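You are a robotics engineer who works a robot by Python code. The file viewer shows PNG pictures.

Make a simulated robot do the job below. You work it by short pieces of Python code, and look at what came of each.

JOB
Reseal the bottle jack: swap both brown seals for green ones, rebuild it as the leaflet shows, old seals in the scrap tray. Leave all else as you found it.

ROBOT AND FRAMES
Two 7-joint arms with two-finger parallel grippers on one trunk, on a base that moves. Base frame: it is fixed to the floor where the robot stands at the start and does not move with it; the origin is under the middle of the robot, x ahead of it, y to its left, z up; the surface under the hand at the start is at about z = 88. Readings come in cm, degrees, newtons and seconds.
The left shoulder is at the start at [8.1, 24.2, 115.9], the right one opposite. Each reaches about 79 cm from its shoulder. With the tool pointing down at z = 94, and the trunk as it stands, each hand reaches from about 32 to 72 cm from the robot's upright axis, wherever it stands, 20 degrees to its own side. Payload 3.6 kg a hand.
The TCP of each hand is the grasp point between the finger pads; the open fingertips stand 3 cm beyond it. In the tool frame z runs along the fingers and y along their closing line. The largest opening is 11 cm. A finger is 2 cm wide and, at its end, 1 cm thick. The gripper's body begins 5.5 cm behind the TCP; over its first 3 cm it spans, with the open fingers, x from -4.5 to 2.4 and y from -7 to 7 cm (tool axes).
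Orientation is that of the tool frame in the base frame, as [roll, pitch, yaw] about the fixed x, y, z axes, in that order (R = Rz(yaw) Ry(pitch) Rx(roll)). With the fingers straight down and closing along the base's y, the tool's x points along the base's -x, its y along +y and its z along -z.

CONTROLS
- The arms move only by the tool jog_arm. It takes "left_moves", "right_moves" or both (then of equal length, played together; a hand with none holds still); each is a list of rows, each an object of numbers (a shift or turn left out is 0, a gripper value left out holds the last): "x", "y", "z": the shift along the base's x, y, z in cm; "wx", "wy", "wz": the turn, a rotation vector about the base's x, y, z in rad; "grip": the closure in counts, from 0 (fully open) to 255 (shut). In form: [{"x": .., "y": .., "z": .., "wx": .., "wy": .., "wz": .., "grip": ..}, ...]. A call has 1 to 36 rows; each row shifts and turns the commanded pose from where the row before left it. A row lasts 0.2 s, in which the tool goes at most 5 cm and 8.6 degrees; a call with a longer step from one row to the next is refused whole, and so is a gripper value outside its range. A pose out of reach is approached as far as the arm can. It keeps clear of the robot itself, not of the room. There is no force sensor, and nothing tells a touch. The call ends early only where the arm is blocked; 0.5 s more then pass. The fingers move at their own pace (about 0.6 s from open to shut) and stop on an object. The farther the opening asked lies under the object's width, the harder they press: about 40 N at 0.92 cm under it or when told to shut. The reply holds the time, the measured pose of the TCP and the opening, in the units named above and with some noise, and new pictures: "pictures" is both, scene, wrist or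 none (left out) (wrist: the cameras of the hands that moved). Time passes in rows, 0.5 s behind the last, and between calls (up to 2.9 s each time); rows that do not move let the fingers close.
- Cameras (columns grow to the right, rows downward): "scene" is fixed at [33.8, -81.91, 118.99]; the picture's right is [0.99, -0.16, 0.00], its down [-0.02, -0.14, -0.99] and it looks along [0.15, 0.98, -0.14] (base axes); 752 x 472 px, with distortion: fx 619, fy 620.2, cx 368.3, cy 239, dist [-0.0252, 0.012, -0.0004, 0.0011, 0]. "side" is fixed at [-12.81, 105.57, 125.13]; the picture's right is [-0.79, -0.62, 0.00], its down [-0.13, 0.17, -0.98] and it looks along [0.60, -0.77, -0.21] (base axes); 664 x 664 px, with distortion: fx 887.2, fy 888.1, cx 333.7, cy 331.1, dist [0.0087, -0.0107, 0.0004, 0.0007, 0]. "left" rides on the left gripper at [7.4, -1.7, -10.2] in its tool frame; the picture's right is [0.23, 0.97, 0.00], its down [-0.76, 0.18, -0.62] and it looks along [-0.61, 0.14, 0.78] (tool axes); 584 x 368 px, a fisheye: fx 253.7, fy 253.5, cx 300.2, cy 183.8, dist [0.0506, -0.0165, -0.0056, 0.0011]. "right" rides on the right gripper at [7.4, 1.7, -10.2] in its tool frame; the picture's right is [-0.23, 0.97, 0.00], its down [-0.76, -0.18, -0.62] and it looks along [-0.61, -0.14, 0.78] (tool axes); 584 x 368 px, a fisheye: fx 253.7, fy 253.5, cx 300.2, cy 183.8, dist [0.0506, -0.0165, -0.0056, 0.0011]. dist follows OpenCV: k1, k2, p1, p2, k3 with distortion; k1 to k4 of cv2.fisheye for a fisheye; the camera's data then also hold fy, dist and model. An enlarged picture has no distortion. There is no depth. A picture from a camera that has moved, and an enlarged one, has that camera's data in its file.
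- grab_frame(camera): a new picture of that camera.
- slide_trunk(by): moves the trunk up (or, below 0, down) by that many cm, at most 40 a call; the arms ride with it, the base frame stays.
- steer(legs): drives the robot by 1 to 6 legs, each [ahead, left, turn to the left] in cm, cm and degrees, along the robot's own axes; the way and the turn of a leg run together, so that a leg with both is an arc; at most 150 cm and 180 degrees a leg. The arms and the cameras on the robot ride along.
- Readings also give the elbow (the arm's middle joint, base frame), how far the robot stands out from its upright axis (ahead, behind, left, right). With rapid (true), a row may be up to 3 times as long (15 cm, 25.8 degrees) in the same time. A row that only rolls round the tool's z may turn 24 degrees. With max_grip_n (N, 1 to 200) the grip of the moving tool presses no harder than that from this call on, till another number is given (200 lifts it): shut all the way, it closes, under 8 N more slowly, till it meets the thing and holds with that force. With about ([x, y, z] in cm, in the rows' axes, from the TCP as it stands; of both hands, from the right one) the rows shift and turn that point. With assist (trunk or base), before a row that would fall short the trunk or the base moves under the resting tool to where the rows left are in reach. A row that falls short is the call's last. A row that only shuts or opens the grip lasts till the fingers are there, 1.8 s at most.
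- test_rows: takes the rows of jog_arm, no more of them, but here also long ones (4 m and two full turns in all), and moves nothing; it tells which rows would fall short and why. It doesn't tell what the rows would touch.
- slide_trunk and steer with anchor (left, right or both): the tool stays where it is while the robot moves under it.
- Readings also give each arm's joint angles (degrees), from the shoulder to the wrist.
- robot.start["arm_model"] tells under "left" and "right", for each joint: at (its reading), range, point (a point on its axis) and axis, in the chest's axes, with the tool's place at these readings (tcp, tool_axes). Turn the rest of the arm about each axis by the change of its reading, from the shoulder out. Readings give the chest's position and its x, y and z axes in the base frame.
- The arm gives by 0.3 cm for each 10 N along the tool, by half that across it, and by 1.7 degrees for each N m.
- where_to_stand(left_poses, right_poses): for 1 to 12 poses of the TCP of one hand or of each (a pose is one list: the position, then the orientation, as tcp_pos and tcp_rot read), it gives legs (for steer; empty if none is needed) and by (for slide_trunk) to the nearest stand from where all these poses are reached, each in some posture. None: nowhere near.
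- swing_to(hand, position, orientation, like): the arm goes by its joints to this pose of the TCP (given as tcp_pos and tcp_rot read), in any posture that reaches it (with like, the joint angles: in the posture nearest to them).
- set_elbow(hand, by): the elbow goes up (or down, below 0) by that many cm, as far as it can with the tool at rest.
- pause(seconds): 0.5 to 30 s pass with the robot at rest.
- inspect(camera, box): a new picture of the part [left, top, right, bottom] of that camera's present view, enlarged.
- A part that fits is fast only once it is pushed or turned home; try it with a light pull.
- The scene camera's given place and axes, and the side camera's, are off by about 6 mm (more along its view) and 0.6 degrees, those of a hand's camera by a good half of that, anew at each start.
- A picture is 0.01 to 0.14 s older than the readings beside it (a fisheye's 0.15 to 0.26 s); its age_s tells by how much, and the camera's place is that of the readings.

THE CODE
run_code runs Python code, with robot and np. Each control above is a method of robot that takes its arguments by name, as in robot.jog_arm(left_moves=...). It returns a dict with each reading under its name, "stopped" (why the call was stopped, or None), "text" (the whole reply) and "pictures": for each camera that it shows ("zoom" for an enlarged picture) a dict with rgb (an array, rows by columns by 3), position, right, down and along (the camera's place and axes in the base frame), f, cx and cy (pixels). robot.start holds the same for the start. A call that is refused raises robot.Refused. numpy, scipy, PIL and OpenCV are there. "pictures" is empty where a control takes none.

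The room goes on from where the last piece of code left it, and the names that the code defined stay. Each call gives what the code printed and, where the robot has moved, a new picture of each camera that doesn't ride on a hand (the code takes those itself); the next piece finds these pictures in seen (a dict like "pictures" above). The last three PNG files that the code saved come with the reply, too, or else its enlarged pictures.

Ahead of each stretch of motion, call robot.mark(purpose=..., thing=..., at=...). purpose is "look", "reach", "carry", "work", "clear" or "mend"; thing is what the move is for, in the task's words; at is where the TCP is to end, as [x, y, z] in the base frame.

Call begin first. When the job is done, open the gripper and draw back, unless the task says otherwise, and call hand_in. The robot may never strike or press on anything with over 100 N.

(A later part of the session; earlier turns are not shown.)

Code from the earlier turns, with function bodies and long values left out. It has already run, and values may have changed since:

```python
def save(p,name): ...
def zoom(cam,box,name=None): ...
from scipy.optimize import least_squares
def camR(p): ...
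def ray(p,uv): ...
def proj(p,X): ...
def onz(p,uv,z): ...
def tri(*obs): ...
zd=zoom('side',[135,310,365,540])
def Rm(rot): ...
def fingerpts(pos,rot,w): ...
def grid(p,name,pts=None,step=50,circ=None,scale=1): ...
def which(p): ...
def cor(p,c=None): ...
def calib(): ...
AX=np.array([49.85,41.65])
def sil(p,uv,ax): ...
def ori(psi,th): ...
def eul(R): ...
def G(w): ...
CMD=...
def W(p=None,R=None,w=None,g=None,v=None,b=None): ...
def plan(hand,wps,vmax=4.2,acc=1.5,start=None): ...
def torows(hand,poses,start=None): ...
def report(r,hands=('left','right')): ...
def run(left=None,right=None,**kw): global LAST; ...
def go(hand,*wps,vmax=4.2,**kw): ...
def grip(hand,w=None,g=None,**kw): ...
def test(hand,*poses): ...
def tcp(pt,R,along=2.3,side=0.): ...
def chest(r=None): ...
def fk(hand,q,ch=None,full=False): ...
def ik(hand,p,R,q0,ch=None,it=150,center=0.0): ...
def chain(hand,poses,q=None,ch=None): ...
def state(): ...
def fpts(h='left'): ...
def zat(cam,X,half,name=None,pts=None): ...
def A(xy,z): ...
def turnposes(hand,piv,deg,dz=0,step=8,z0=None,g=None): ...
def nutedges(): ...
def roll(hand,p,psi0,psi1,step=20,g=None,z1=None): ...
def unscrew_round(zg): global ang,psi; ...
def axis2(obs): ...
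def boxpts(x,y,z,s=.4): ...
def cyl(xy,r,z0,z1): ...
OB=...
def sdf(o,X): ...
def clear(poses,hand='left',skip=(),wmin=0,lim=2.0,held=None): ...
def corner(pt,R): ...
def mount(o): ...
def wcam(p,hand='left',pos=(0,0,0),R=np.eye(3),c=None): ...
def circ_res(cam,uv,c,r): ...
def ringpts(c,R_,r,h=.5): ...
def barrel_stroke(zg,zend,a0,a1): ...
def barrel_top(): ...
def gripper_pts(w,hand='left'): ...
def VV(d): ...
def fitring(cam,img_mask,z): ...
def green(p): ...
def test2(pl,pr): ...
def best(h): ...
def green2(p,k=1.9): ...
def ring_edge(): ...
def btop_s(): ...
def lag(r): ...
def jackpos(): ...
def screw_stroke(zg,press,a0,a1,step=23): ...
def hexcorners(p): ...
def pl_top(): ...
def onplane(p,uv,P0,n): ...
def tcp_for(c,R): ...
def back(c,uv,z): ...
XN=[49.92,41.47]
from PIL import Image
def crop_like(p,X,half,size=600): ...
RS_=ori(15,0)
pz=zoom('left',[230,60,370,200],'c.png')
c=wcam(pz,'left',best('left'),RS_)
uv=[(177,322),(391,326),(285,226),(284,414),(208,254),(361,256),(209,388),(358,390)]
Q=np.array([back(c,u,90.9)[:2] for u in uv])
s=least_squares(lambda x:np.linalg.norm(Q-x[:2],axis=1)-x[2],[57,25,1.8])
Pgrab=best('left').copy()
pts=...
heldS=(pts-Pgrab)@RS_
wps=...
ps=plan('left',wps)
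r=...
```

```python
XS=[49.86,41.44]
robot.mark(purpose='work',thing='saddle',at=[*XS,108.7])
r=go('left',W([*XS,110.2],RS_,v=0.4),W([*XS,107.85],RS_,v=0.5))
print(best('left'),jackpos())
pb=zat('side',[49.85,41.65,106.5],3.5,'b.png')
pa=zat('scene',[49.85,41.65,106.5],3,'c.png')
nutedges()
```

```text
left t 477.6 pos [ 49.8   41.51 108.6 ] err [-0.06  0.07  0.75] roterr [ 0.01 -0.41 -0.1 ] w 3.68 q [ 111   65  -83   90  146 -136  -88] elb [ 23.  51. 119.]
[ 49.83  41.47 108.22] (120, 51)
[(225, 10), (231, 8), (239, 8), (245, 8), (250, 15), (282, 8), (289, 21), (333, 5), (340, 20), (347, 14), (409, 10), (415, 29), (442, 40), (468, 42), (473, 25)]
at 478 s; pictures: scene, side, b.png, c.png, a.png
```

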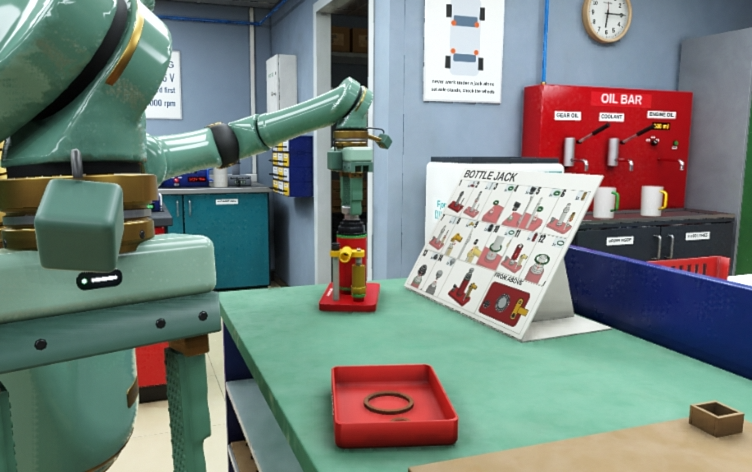

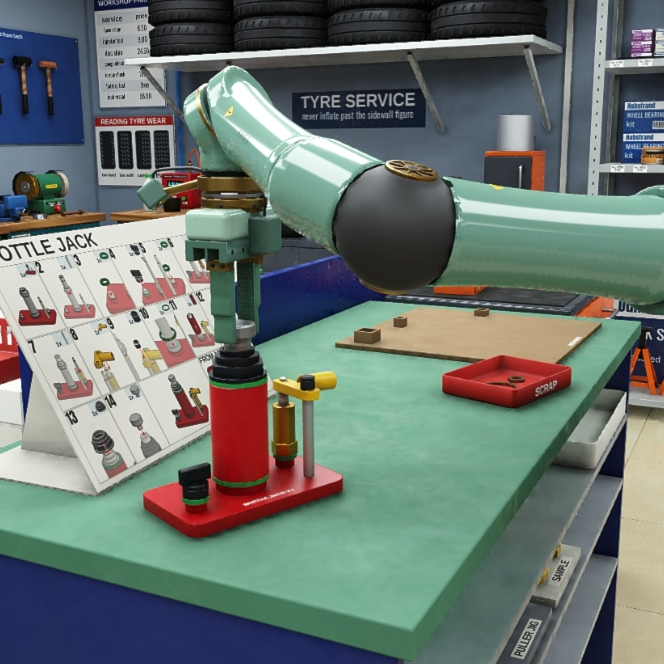

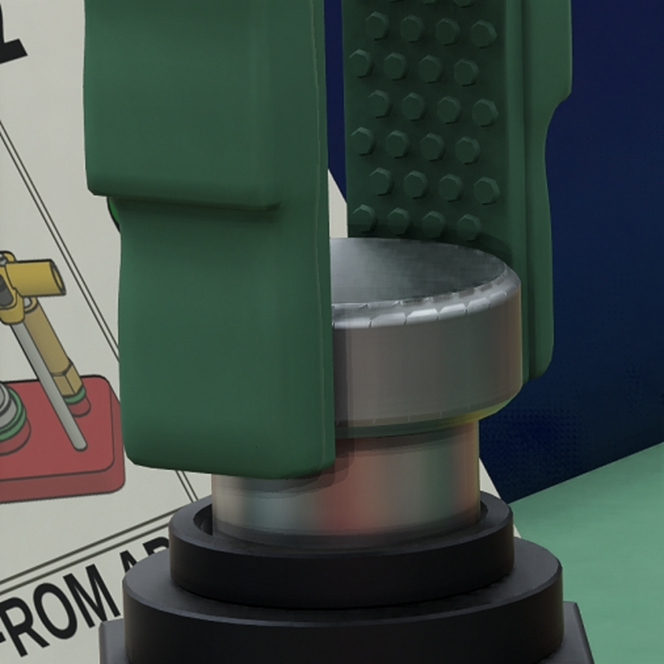

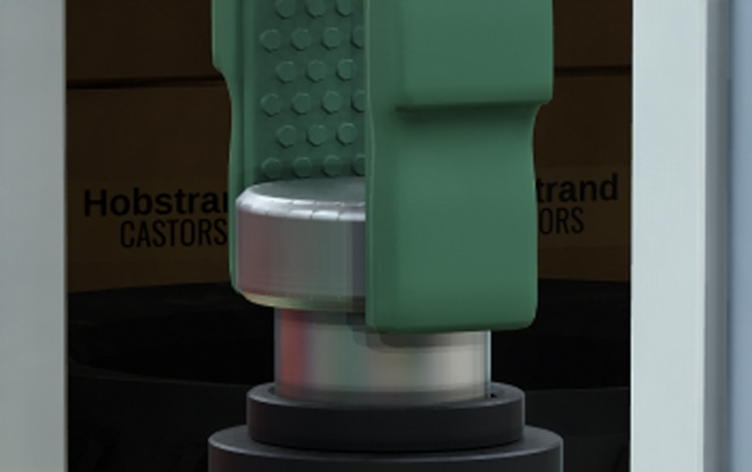

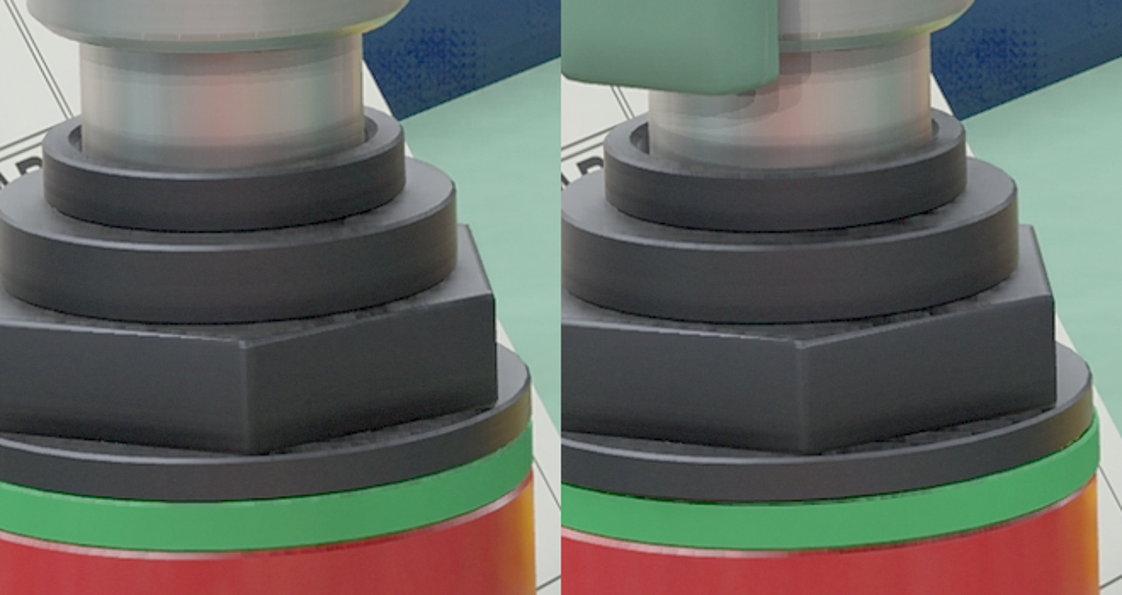

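```python
robot.mark(purpose='work',thing='saddle',at=[*XS,108.9])
r=go('left',W([49.87,41.47,108.88],RS_,v=0.5))
print(best('left'),jackpos())
pb=zat('side',[49.85,41.65,106.5],3.5,'b.png')
pa=zat('scene',[49.85,41.65,106.5],3,'c.png')
```

```text
left t 478.4 pos [ 49.84  41.68 109.02] err [-0.03  0.21  0.14] roterr [-0.17 -0.15 -0.1 ] w 3.68 q [ 112   65  -84   90  147 -137  -87] elb [ 24.  51. 119.]
[ 49.86  41.58 108.95] (120, 51)
at 478 s; pictures: scene, side, b.png, c.png
```

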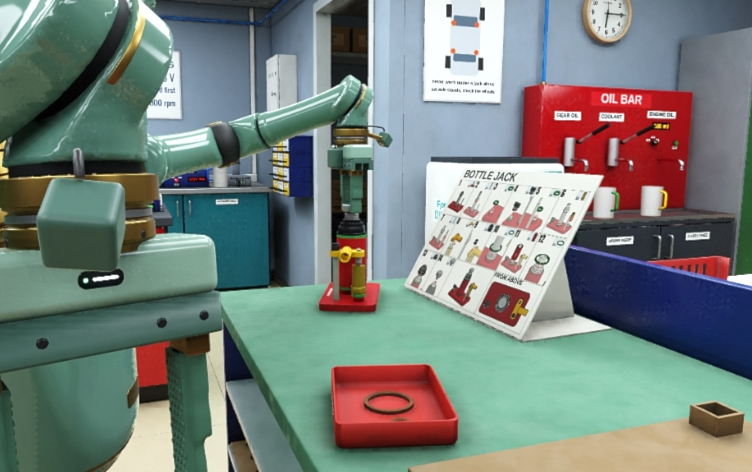

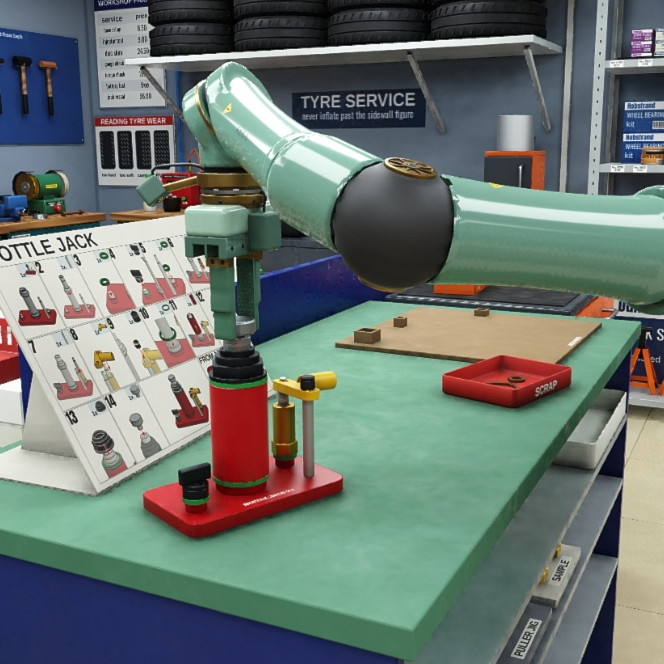

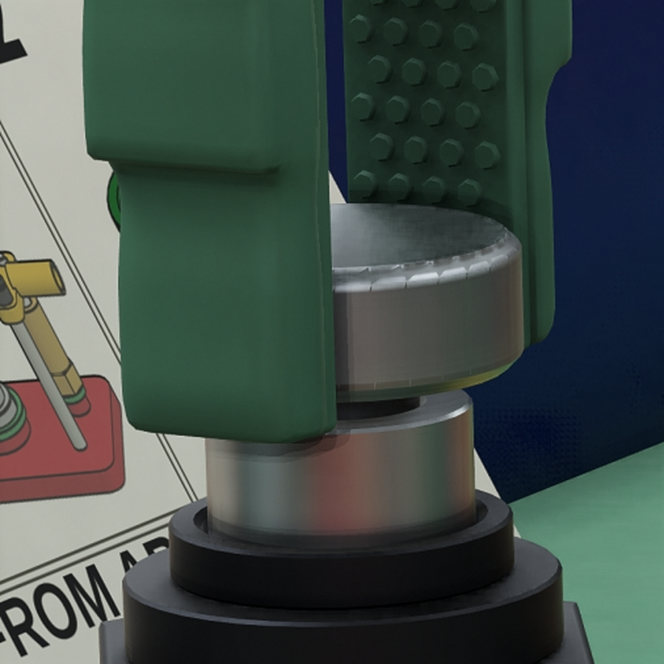

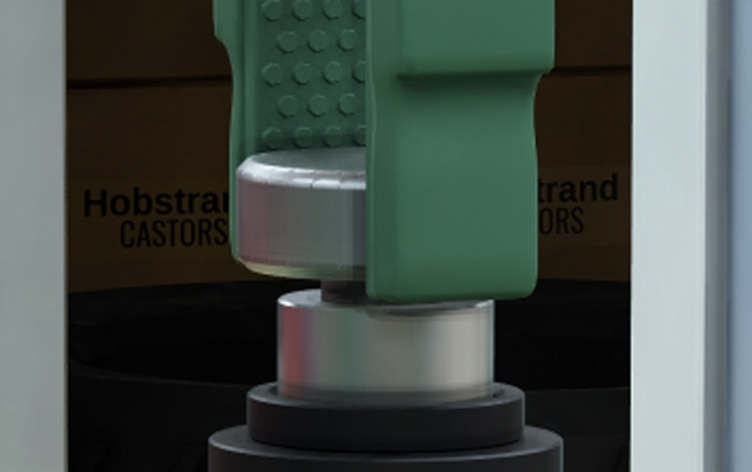

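```python
a=zoom('side',[85,345,165,425],'a.png')
b=zoom('side',[115,395,195,475],'b.png')
c=zoom('scene',[400,160,610,345],'c.png')
```

```text
at 478 s; pictures: a.png, b.png, c.png
```

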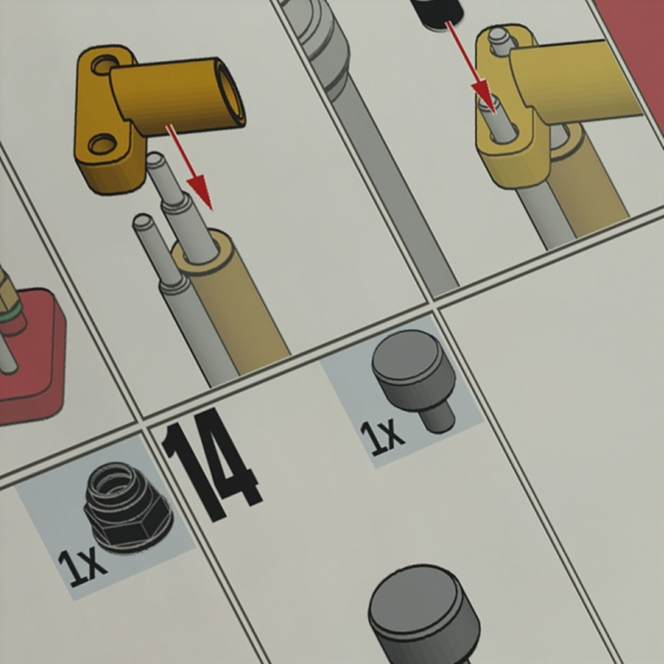

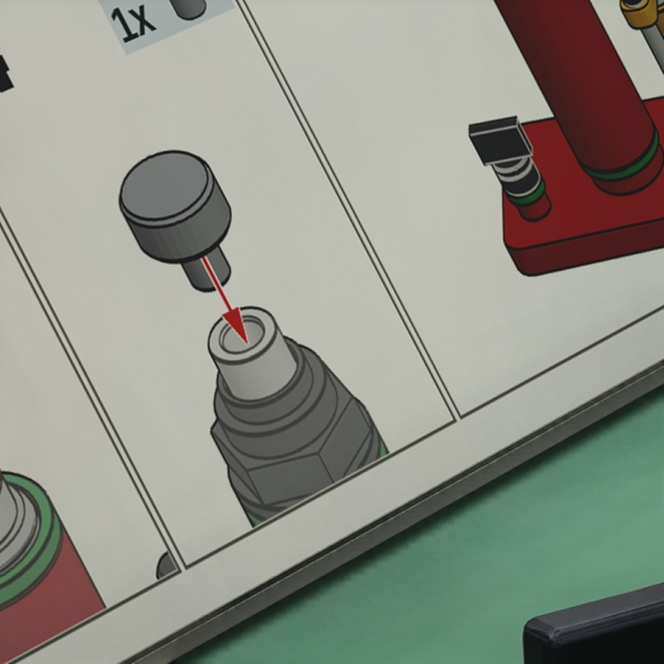

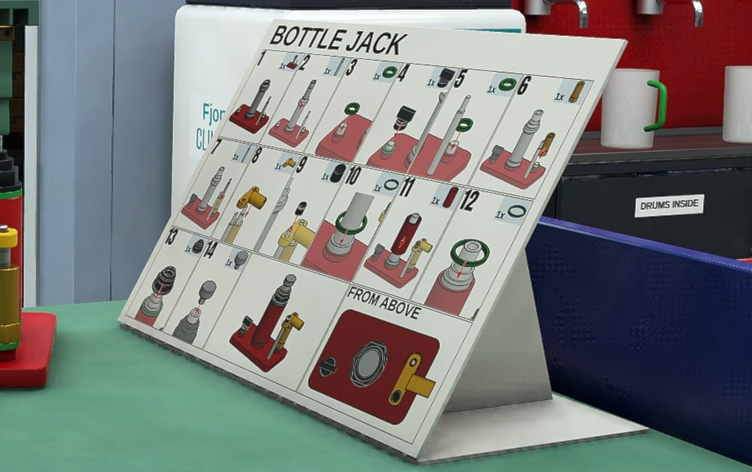

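```python
XS=[49.88,41.46]
robot.mark(purpose='work',thing='saddle',at=[*XS,108.65])
r=go('left',W([*XS,110.5],RS_,v=1.0))
pb=zat('side',[49.85,41.65,106.5],3.5,'b.png')
pa=zat('scene',[49.85,41.65,106.5],3,'c.png')
```

```text
left t 479.6 pos [ 49.58  41.51 110.59] err [-0.3   0.05  0.09] roterr [-0.19 -0.05 -0.1 ] w 3.68 q [ 115   64  -85   88  150 -139  -86] elb [ 24.  51. 120.]
at 480 s; pictures: scene, side, b.png, c.png
```

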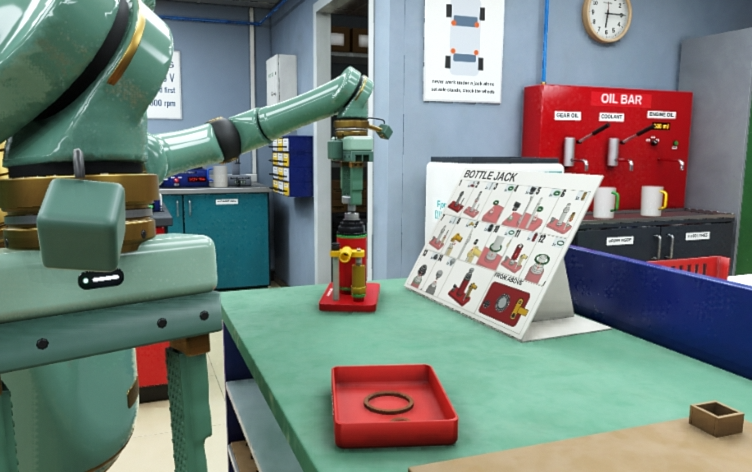

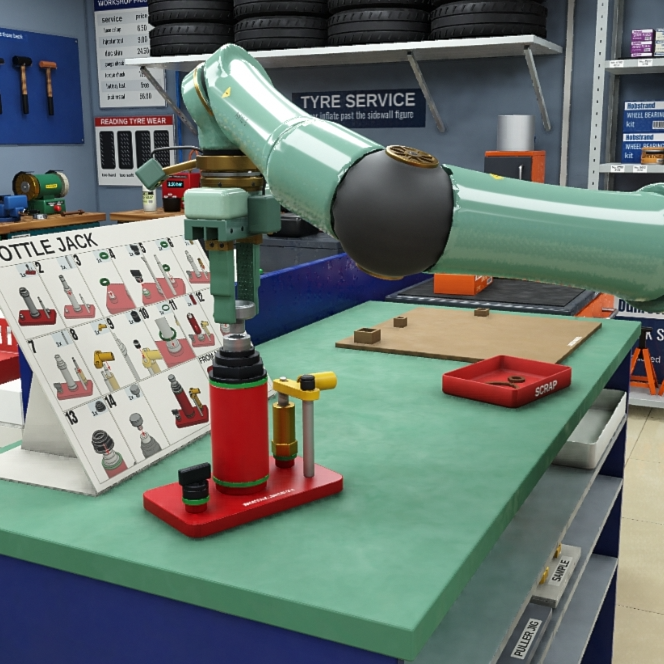

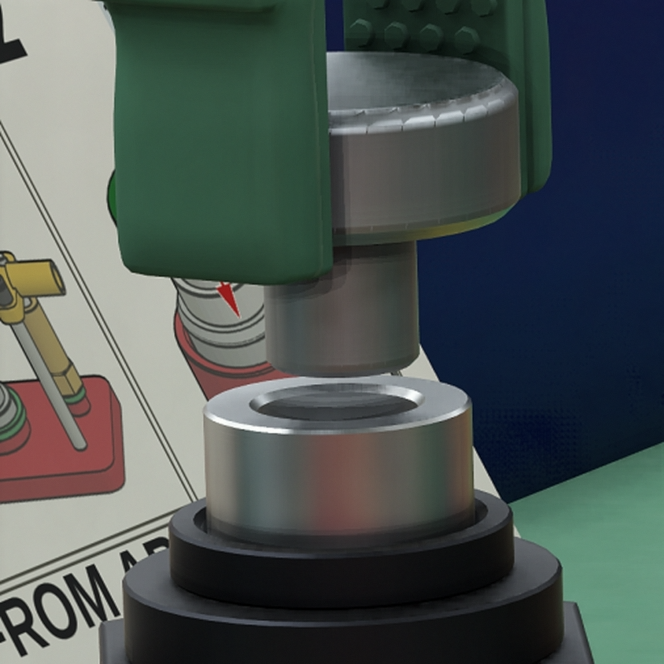

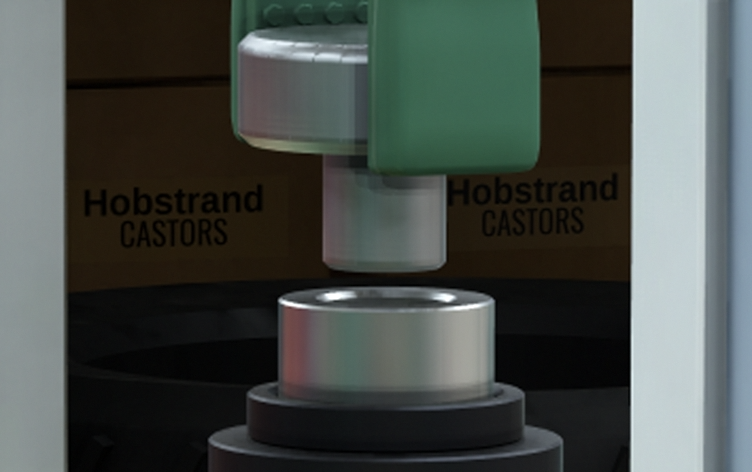

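```python
XS=[49.91,41.51]
r=go('left',W([*XS,110.2],RS_,v=0.4),W([*XS,108.4],RS_,v=0.6),W([*XS,107.15],RS_,v=0.4))
print(best('left'),jackpos())
pb=zat('side',[49.85,41.65,106.5],3.5,'b.png')
pa=zat('scene',[49.85,41.65,106.5],3,'c.png')
nutedges()
```

```text
left t 481.3 pos [ 49.68  41.66 108.59] err [-0.23  0.15  1.44] roterr [-0.06 -0.95 -0.  ] w 3.69 q [ 110   65  -82   90  145 -135  -89] elb [ 24.  51. 119.]
[ 49.8   41.58 107.87] (120, 51)
[(224, 10), (231, 7), (239, 7), (245, 7), (250, 15), (288, 22), (333, 6), (340, 19), (347, 13), (409, 9), (415, 27), (442, 37), (468, 41), (473, 23)]
at 481 s; pictures: scene, side, b.png, c.png, a.png
```

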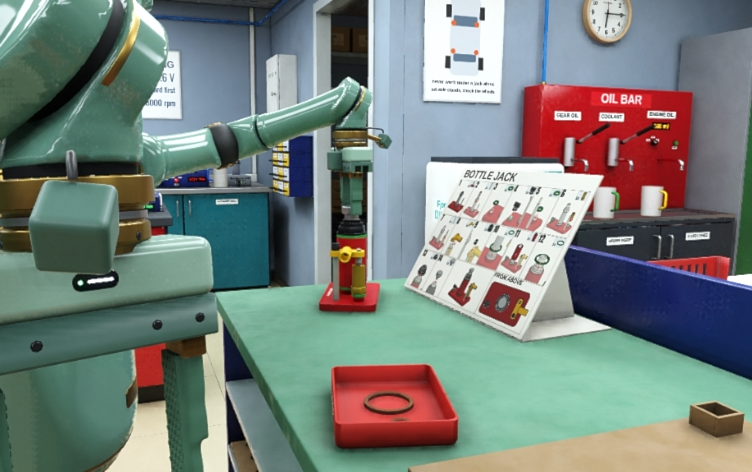

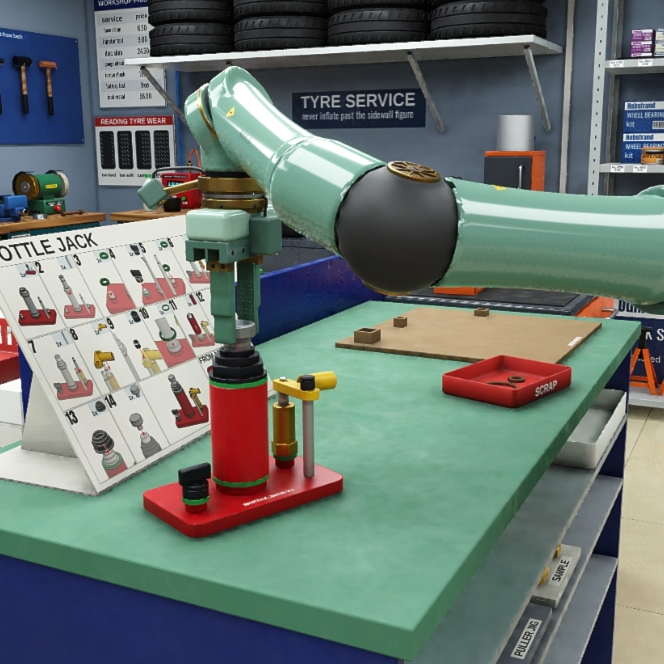

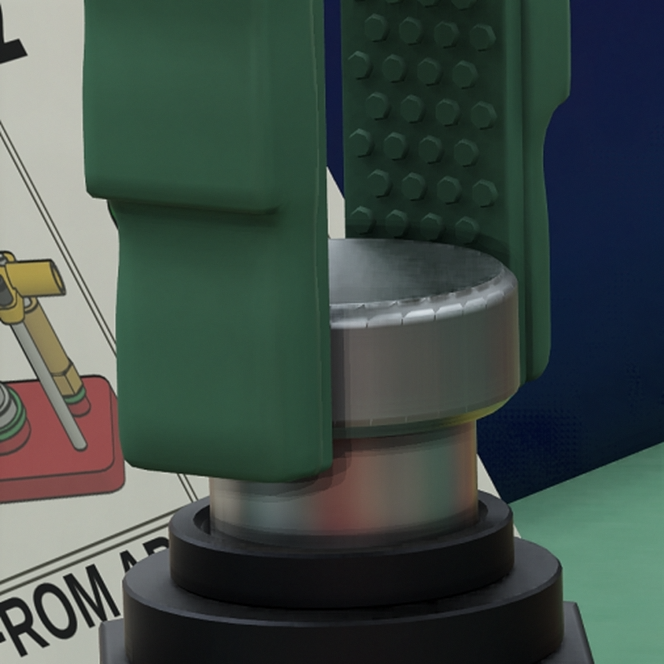

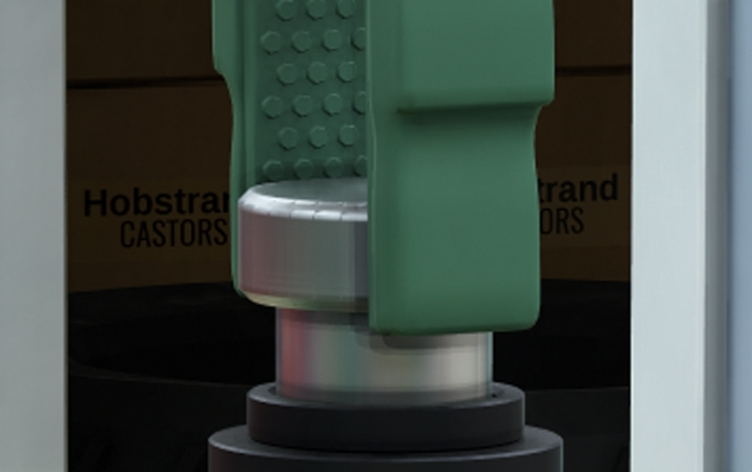

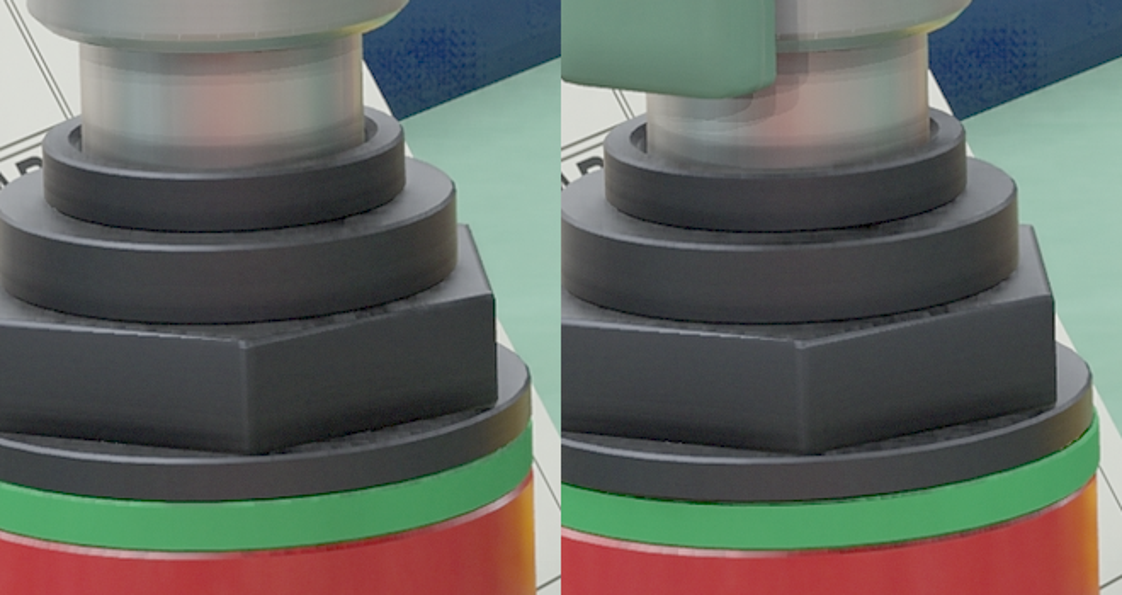

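```python
r=go('left',W([*XS,108.72],RS_,v=0.6))
print(best('left'),jackpos())
pb=zat('side',[49.85,41.65,106.5],3.5,'b.png')
pa=zat('scene',[49.85,41.65,106.5],3,'c.png')
```

```text
left t 482.2 pos [ 49.82  41.72 108.68] err [-0.09  0.21 -0.04] roterr [-0.17 -0.15 -0.1 ] w 3.68 q [ 112   65  -83   90  146 -136  -88] elb [ 24.  51. 119.]
[ 49.86  41.61 108.7 ] (120, 51)
at 482 s; pictures: scene, side, b.png, c.png
```

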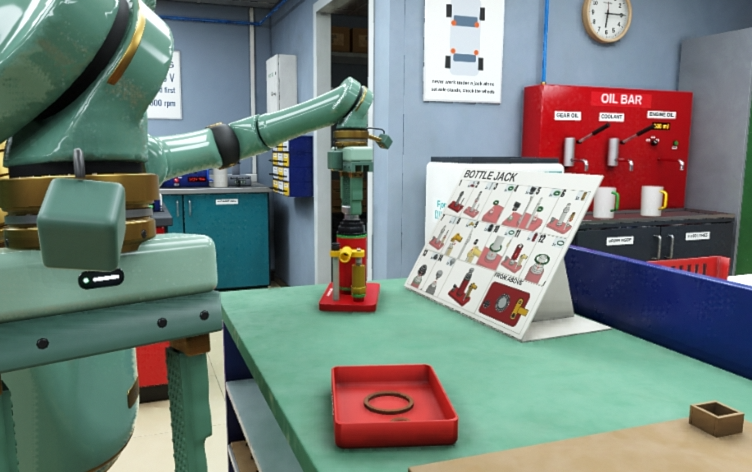

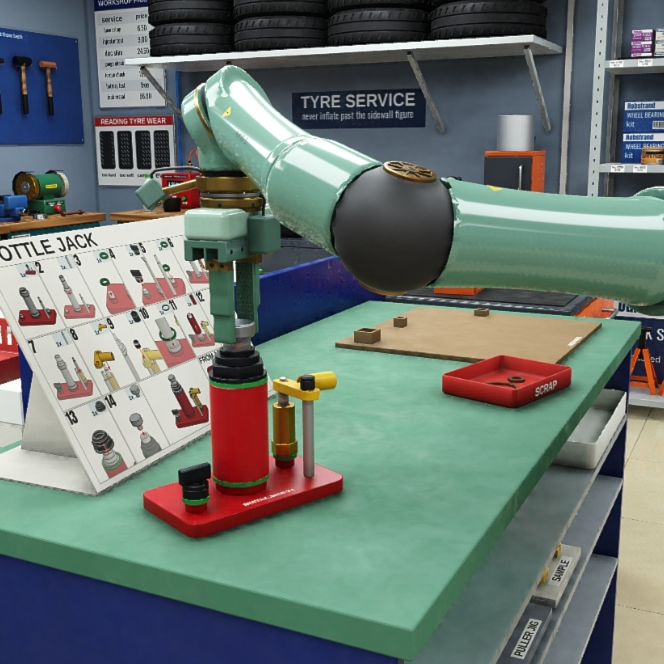

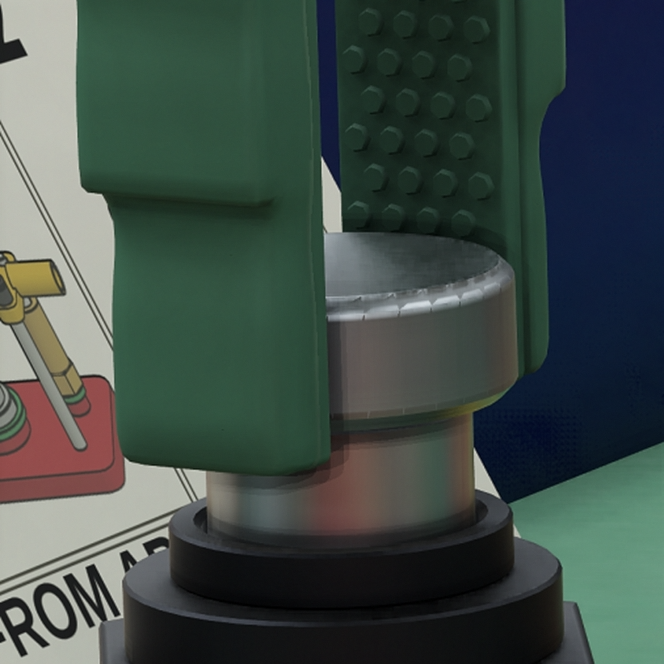

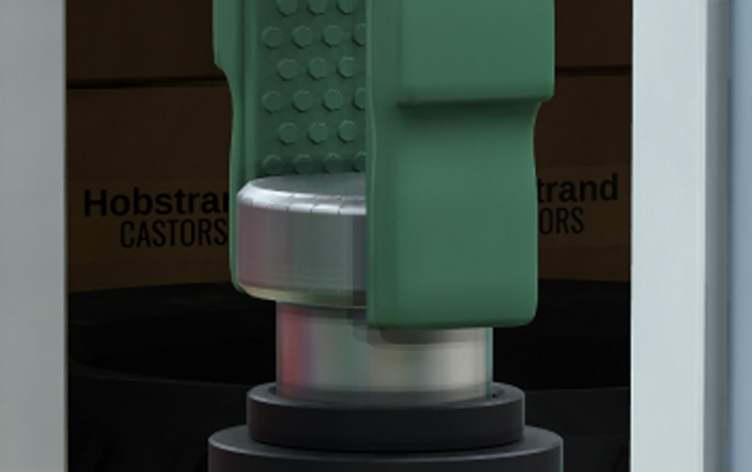

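```python
r=go('left',W([*XS,108.95],RS_,v=0.3))
print(best('left'),jackpos())
pb=zat('side',[49.85,41.65,106.5],3.5,'b.png')
pa=zat('scene',[49.85,41.65,106.5],3,'c.png')
```

```text
left t 482.9 pos [ 49.85  41.56 109.03] err [-0.06  0.05  0.08] roterr [-0.07 -0.12 -0.1 ] w 3.68 q [ 112   65  -83   90  147 -137  -87] elb [ 24.  51. 119.]
[ 49.88  41.53 108.99] (120, 51)
at 483 s; pictures: scene, side, b.png, c.png
```

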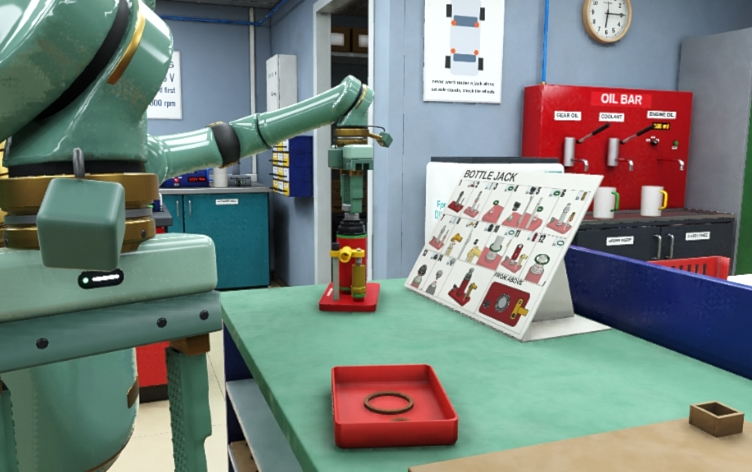

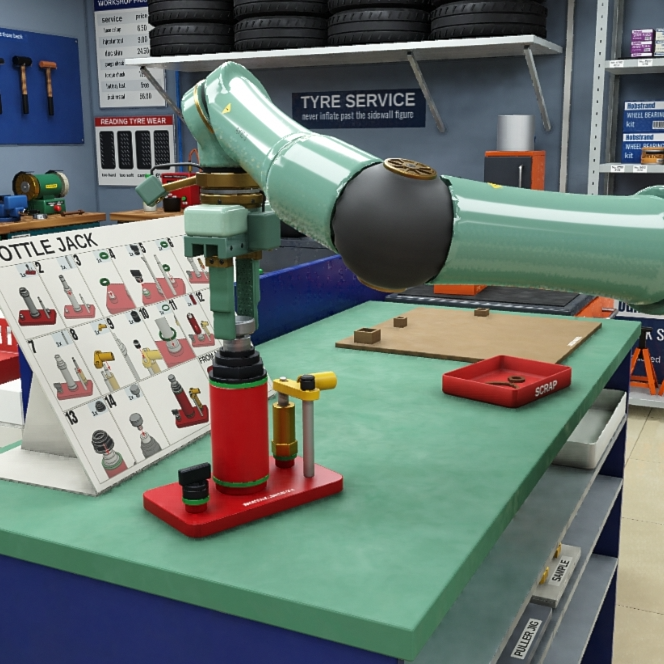

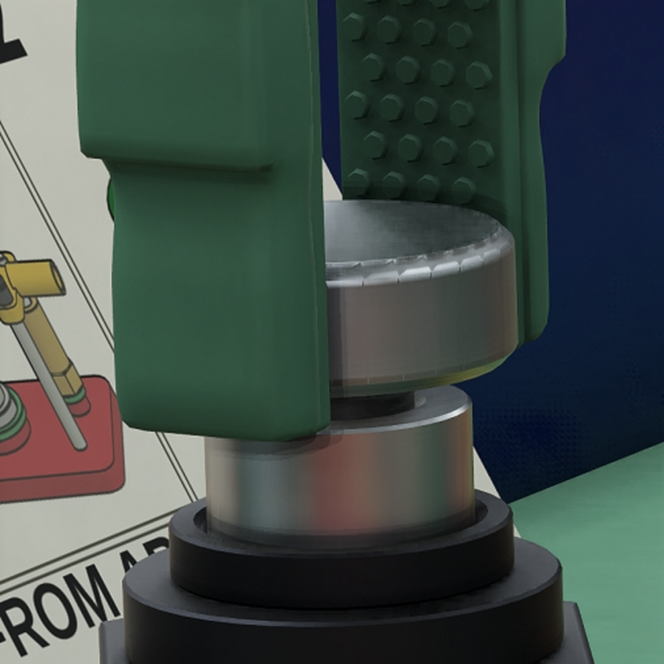

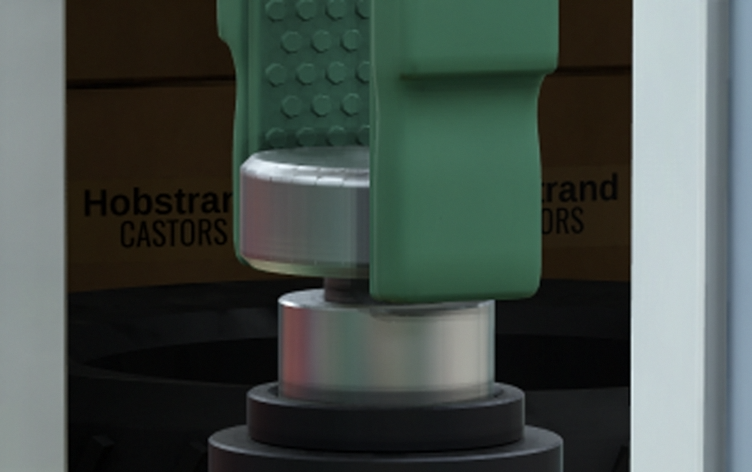

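```python
robot.mark(purpose='work',thing='saddle',at=[*XS,108.62])
r=go('left',W([*XS,110.7],RS_,v=1.0))
pb=zat('side',[49.85,41.65,106.5],3.5,'a.png')
r=go('left',W([*XS,110.2],RS_,v=0.4),W([*XS,108.4],RS_,v=0.6),W([*XS,107.35],RS_,v=0.4))
print(best('left'),jackpos())
pb=zat('side',[49.85,41.65,106.5],3.5,'b.png')
pa=zat('scene',[49.85,41.65,106.5],3,'c.png')
```

```text
left t 483.8 pos [ 49.66  41.58 110.97] err [-0.25  0.07  0.27] roterr [-0.05 -0.22 -0.1 ] w 3.68 q [ 115   64  -84   88  151 -140  -85] elb [ 24.  51. 120.]
left t 485.5 pos [ 49.84  41.46 108.42] err [-0.07 -0.05  1.07] roterr [ 0.01 -0.82 -0.  ] w 3.68 q [ 110   65  -82   90  145 -136  -88] elb [ 24.  51. 119.]
[ 49.88  41.48 107.88] (120, 51)
at 486 s; pictures: scene, side, a.png, b.png, c.png
```

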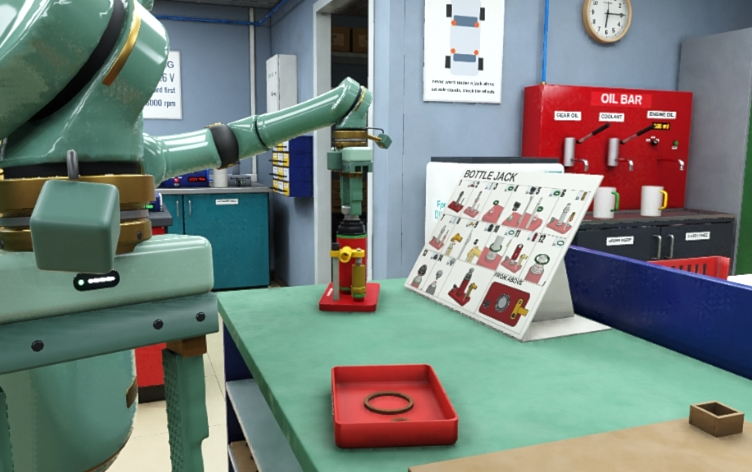

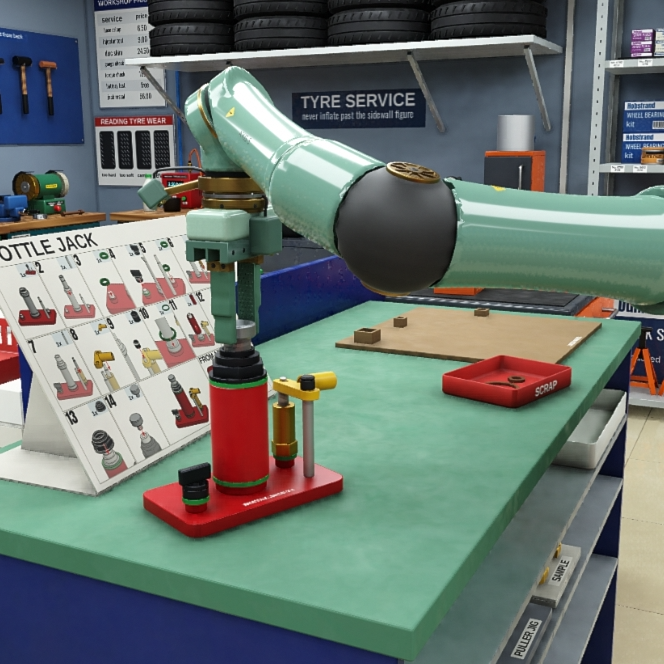

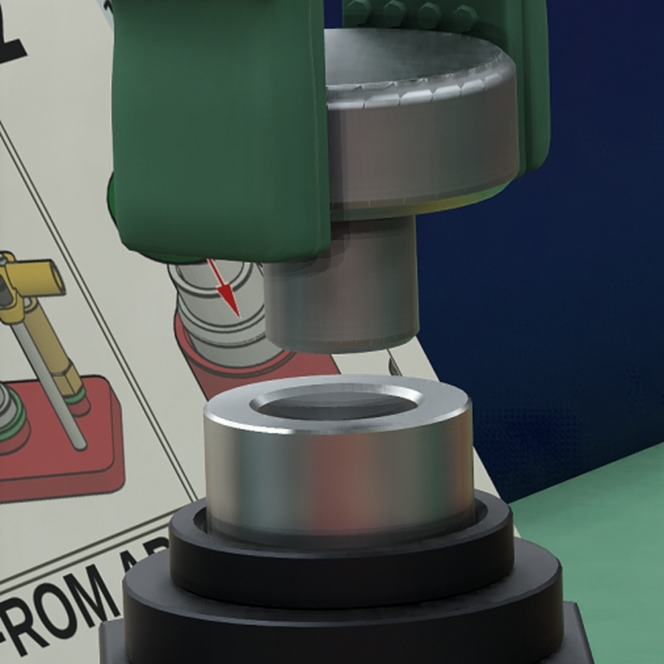

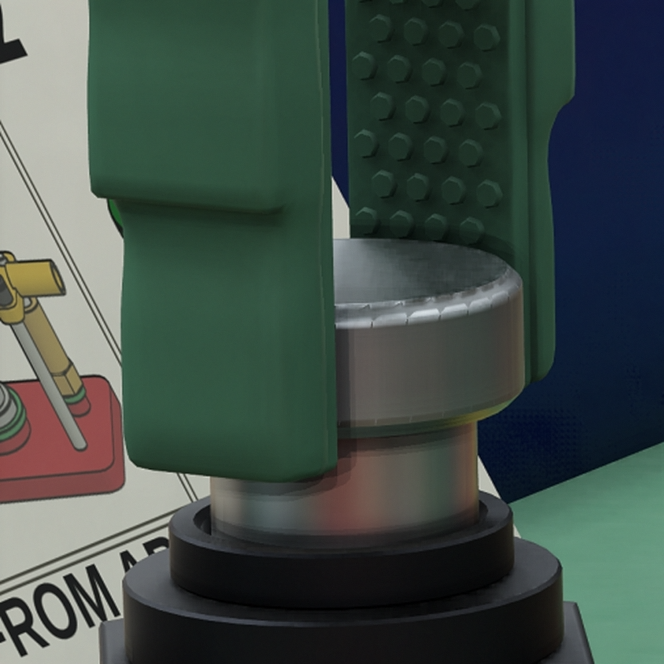

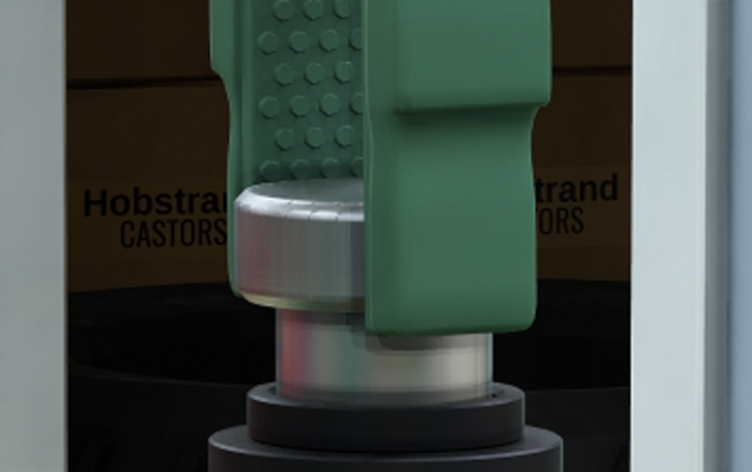

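```python
OB['saddle']=[cyl(AX,1.9,105.8,107.3)]
wps=[W([49.85,41.5,112.5],RS_,w=6),W([46,40.5,114.5],RS_,w=7),W([38,37,114.5],ori(15,0),w=8)]
ps=plan('left',wps,start=dict(p=np.array([*XS,108.35]),R=RS_,g=G(5.5))); clear(ps,'left')
test('left',*[(p[0],p[1]) for p in ps])
robot.mark(purpose='clear',thing='saddle',at=[38,37,114.5])
run(left=[(np.array([*XS,107.9]),RS_,255),(np.array([*XS,108.35]),RS_,255),(np.array([*XS,108.35]),RS_,G(5.5))])
r=go('left',*wps)
print(jackpos())
nutedges()
pb=zat('side',[49.85,41.65,98],12.5,'b.png')
pa=zat('scene',[49.85,41.65,98],11.5,'c.png')
```

```text
clearance 7 rows [(0.77, ('finger', 'saddle'), 0), (1.37, ('finger', 'column'), 0), (1.65, ('finger', 'nut'), 0)]
every row is in reach
left t 486.4 pos [ 49.79  41.5  108.54] err [-0.12 -0.01  0.19] roterr [0. 0. 0.] w 5.47 q [ 111   65  -83   90  146 -136  -87] elb [ 24.  51. 119.]
left t 488.4 pos [ 37.81  37.17 114.65] err [-0.19  0.17  0.15] roterr [-0.41 -0.01  0.1 ] w 7.98 q [ 161   73 -124  115  164 -133  -75] elb [ 15.  53. 125.]
(120, 51)
[(225, 9), (233, 6), (238, 6), (245, 9), (250, 14), (282, 15), (287, 9), (292, 14), (333, 7), (341, 17), (347, 12), (409, 11), (415, 21), (441, 32), (469, 41)]
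at 488 s; pictures: scene, side, a.png, b.png, c.png
```

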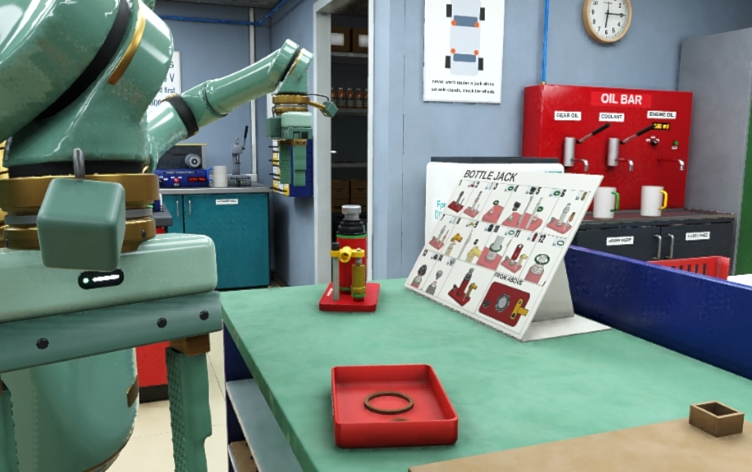

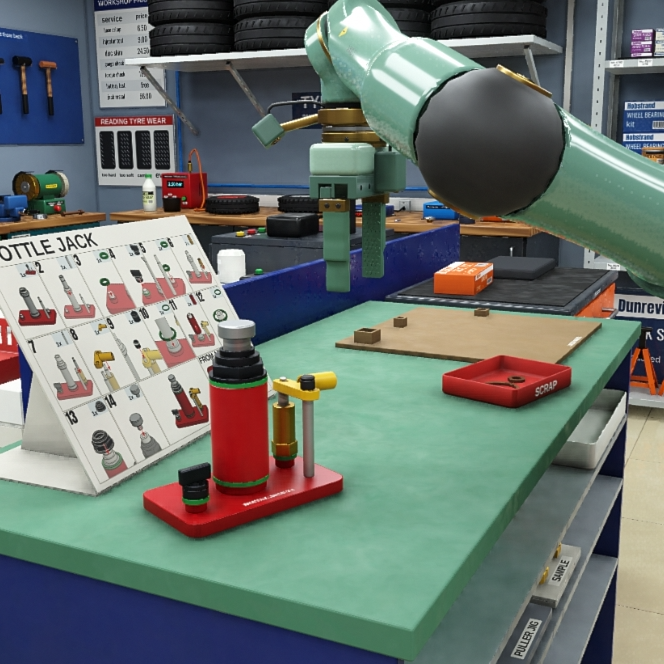

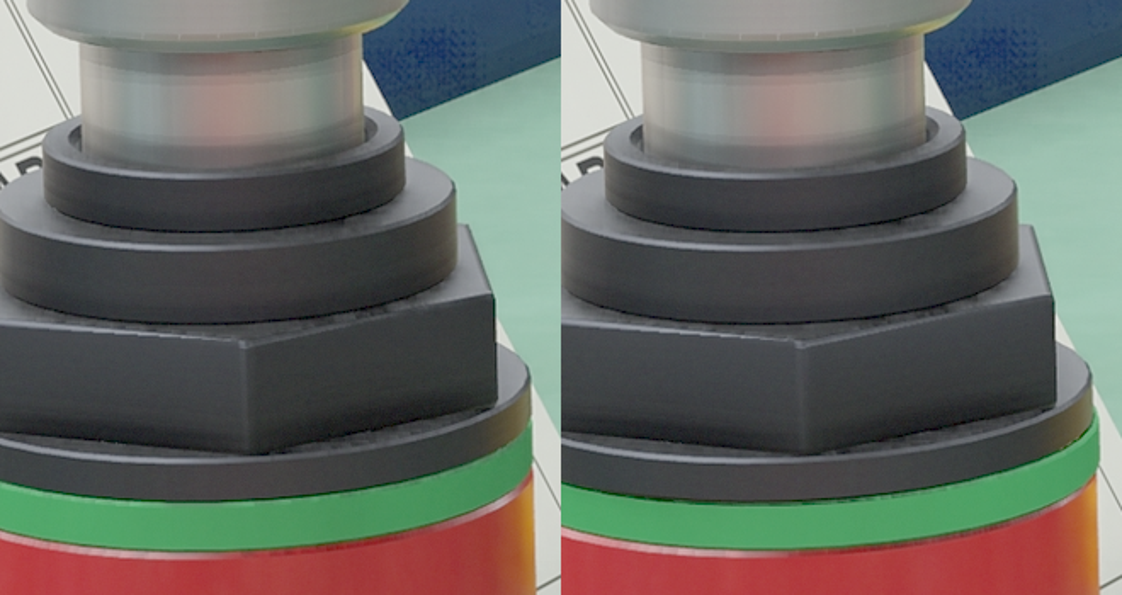

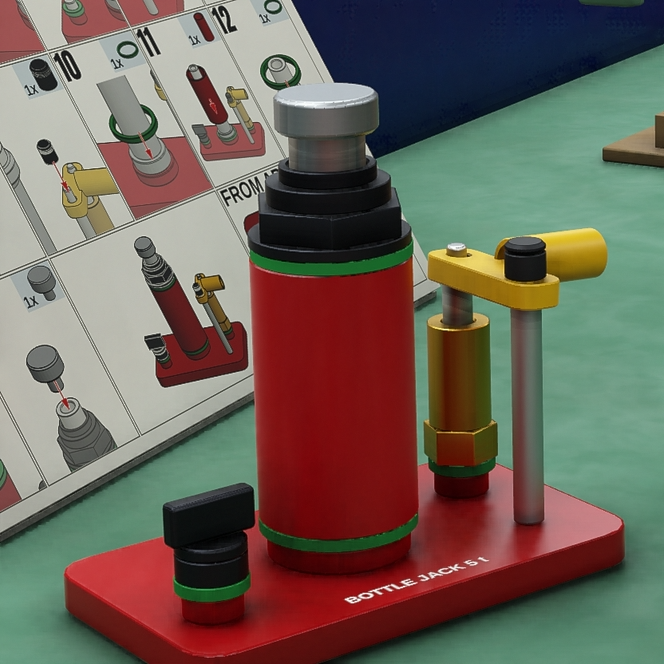

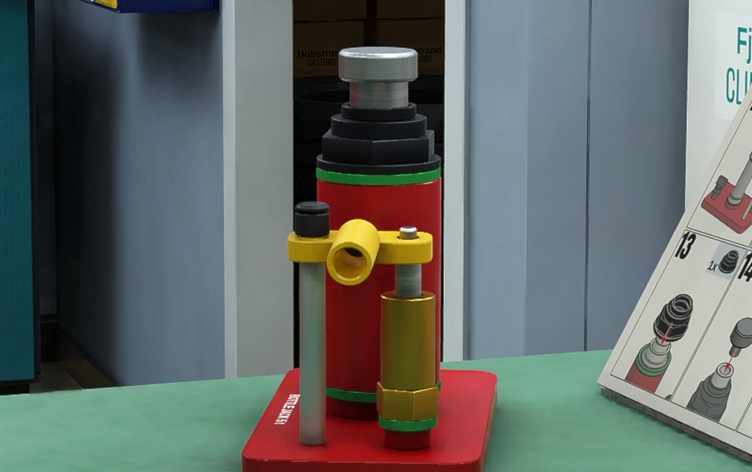

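```python
rows=[]
for cam,box in (('scene',(210,150,752,472)),('side',(0,200,664,560))):
    s0=robot.start['pictures'][cam]['rgb']; s1=robot.grab_frame(camera=cam)['pictures'][cam]['rgb']
    ims=[np.asarray(Image.fromarray(s).crop(box).resize((760,int(760*(box[3]-box[1])/(box[2]-box[0]))),Image.LANCZOS)) for s in (s0,s1)]
    rows.append(np.concatenate(ims,1))
Image.fromarray(np.concatenate(rows,0)).save('a.png')
t=zat('side',[47,-14,89],11,'b.png')
now=zat('side',[*AX,98],13)
Image.fromarray(np.concatenate([crop_like(q_,[*AX,98],12.5,700) for q_ in (zd,now)],1)).save('c.png')
```

```text
at 488 s; pictures: a.png, b.png, c.png
```

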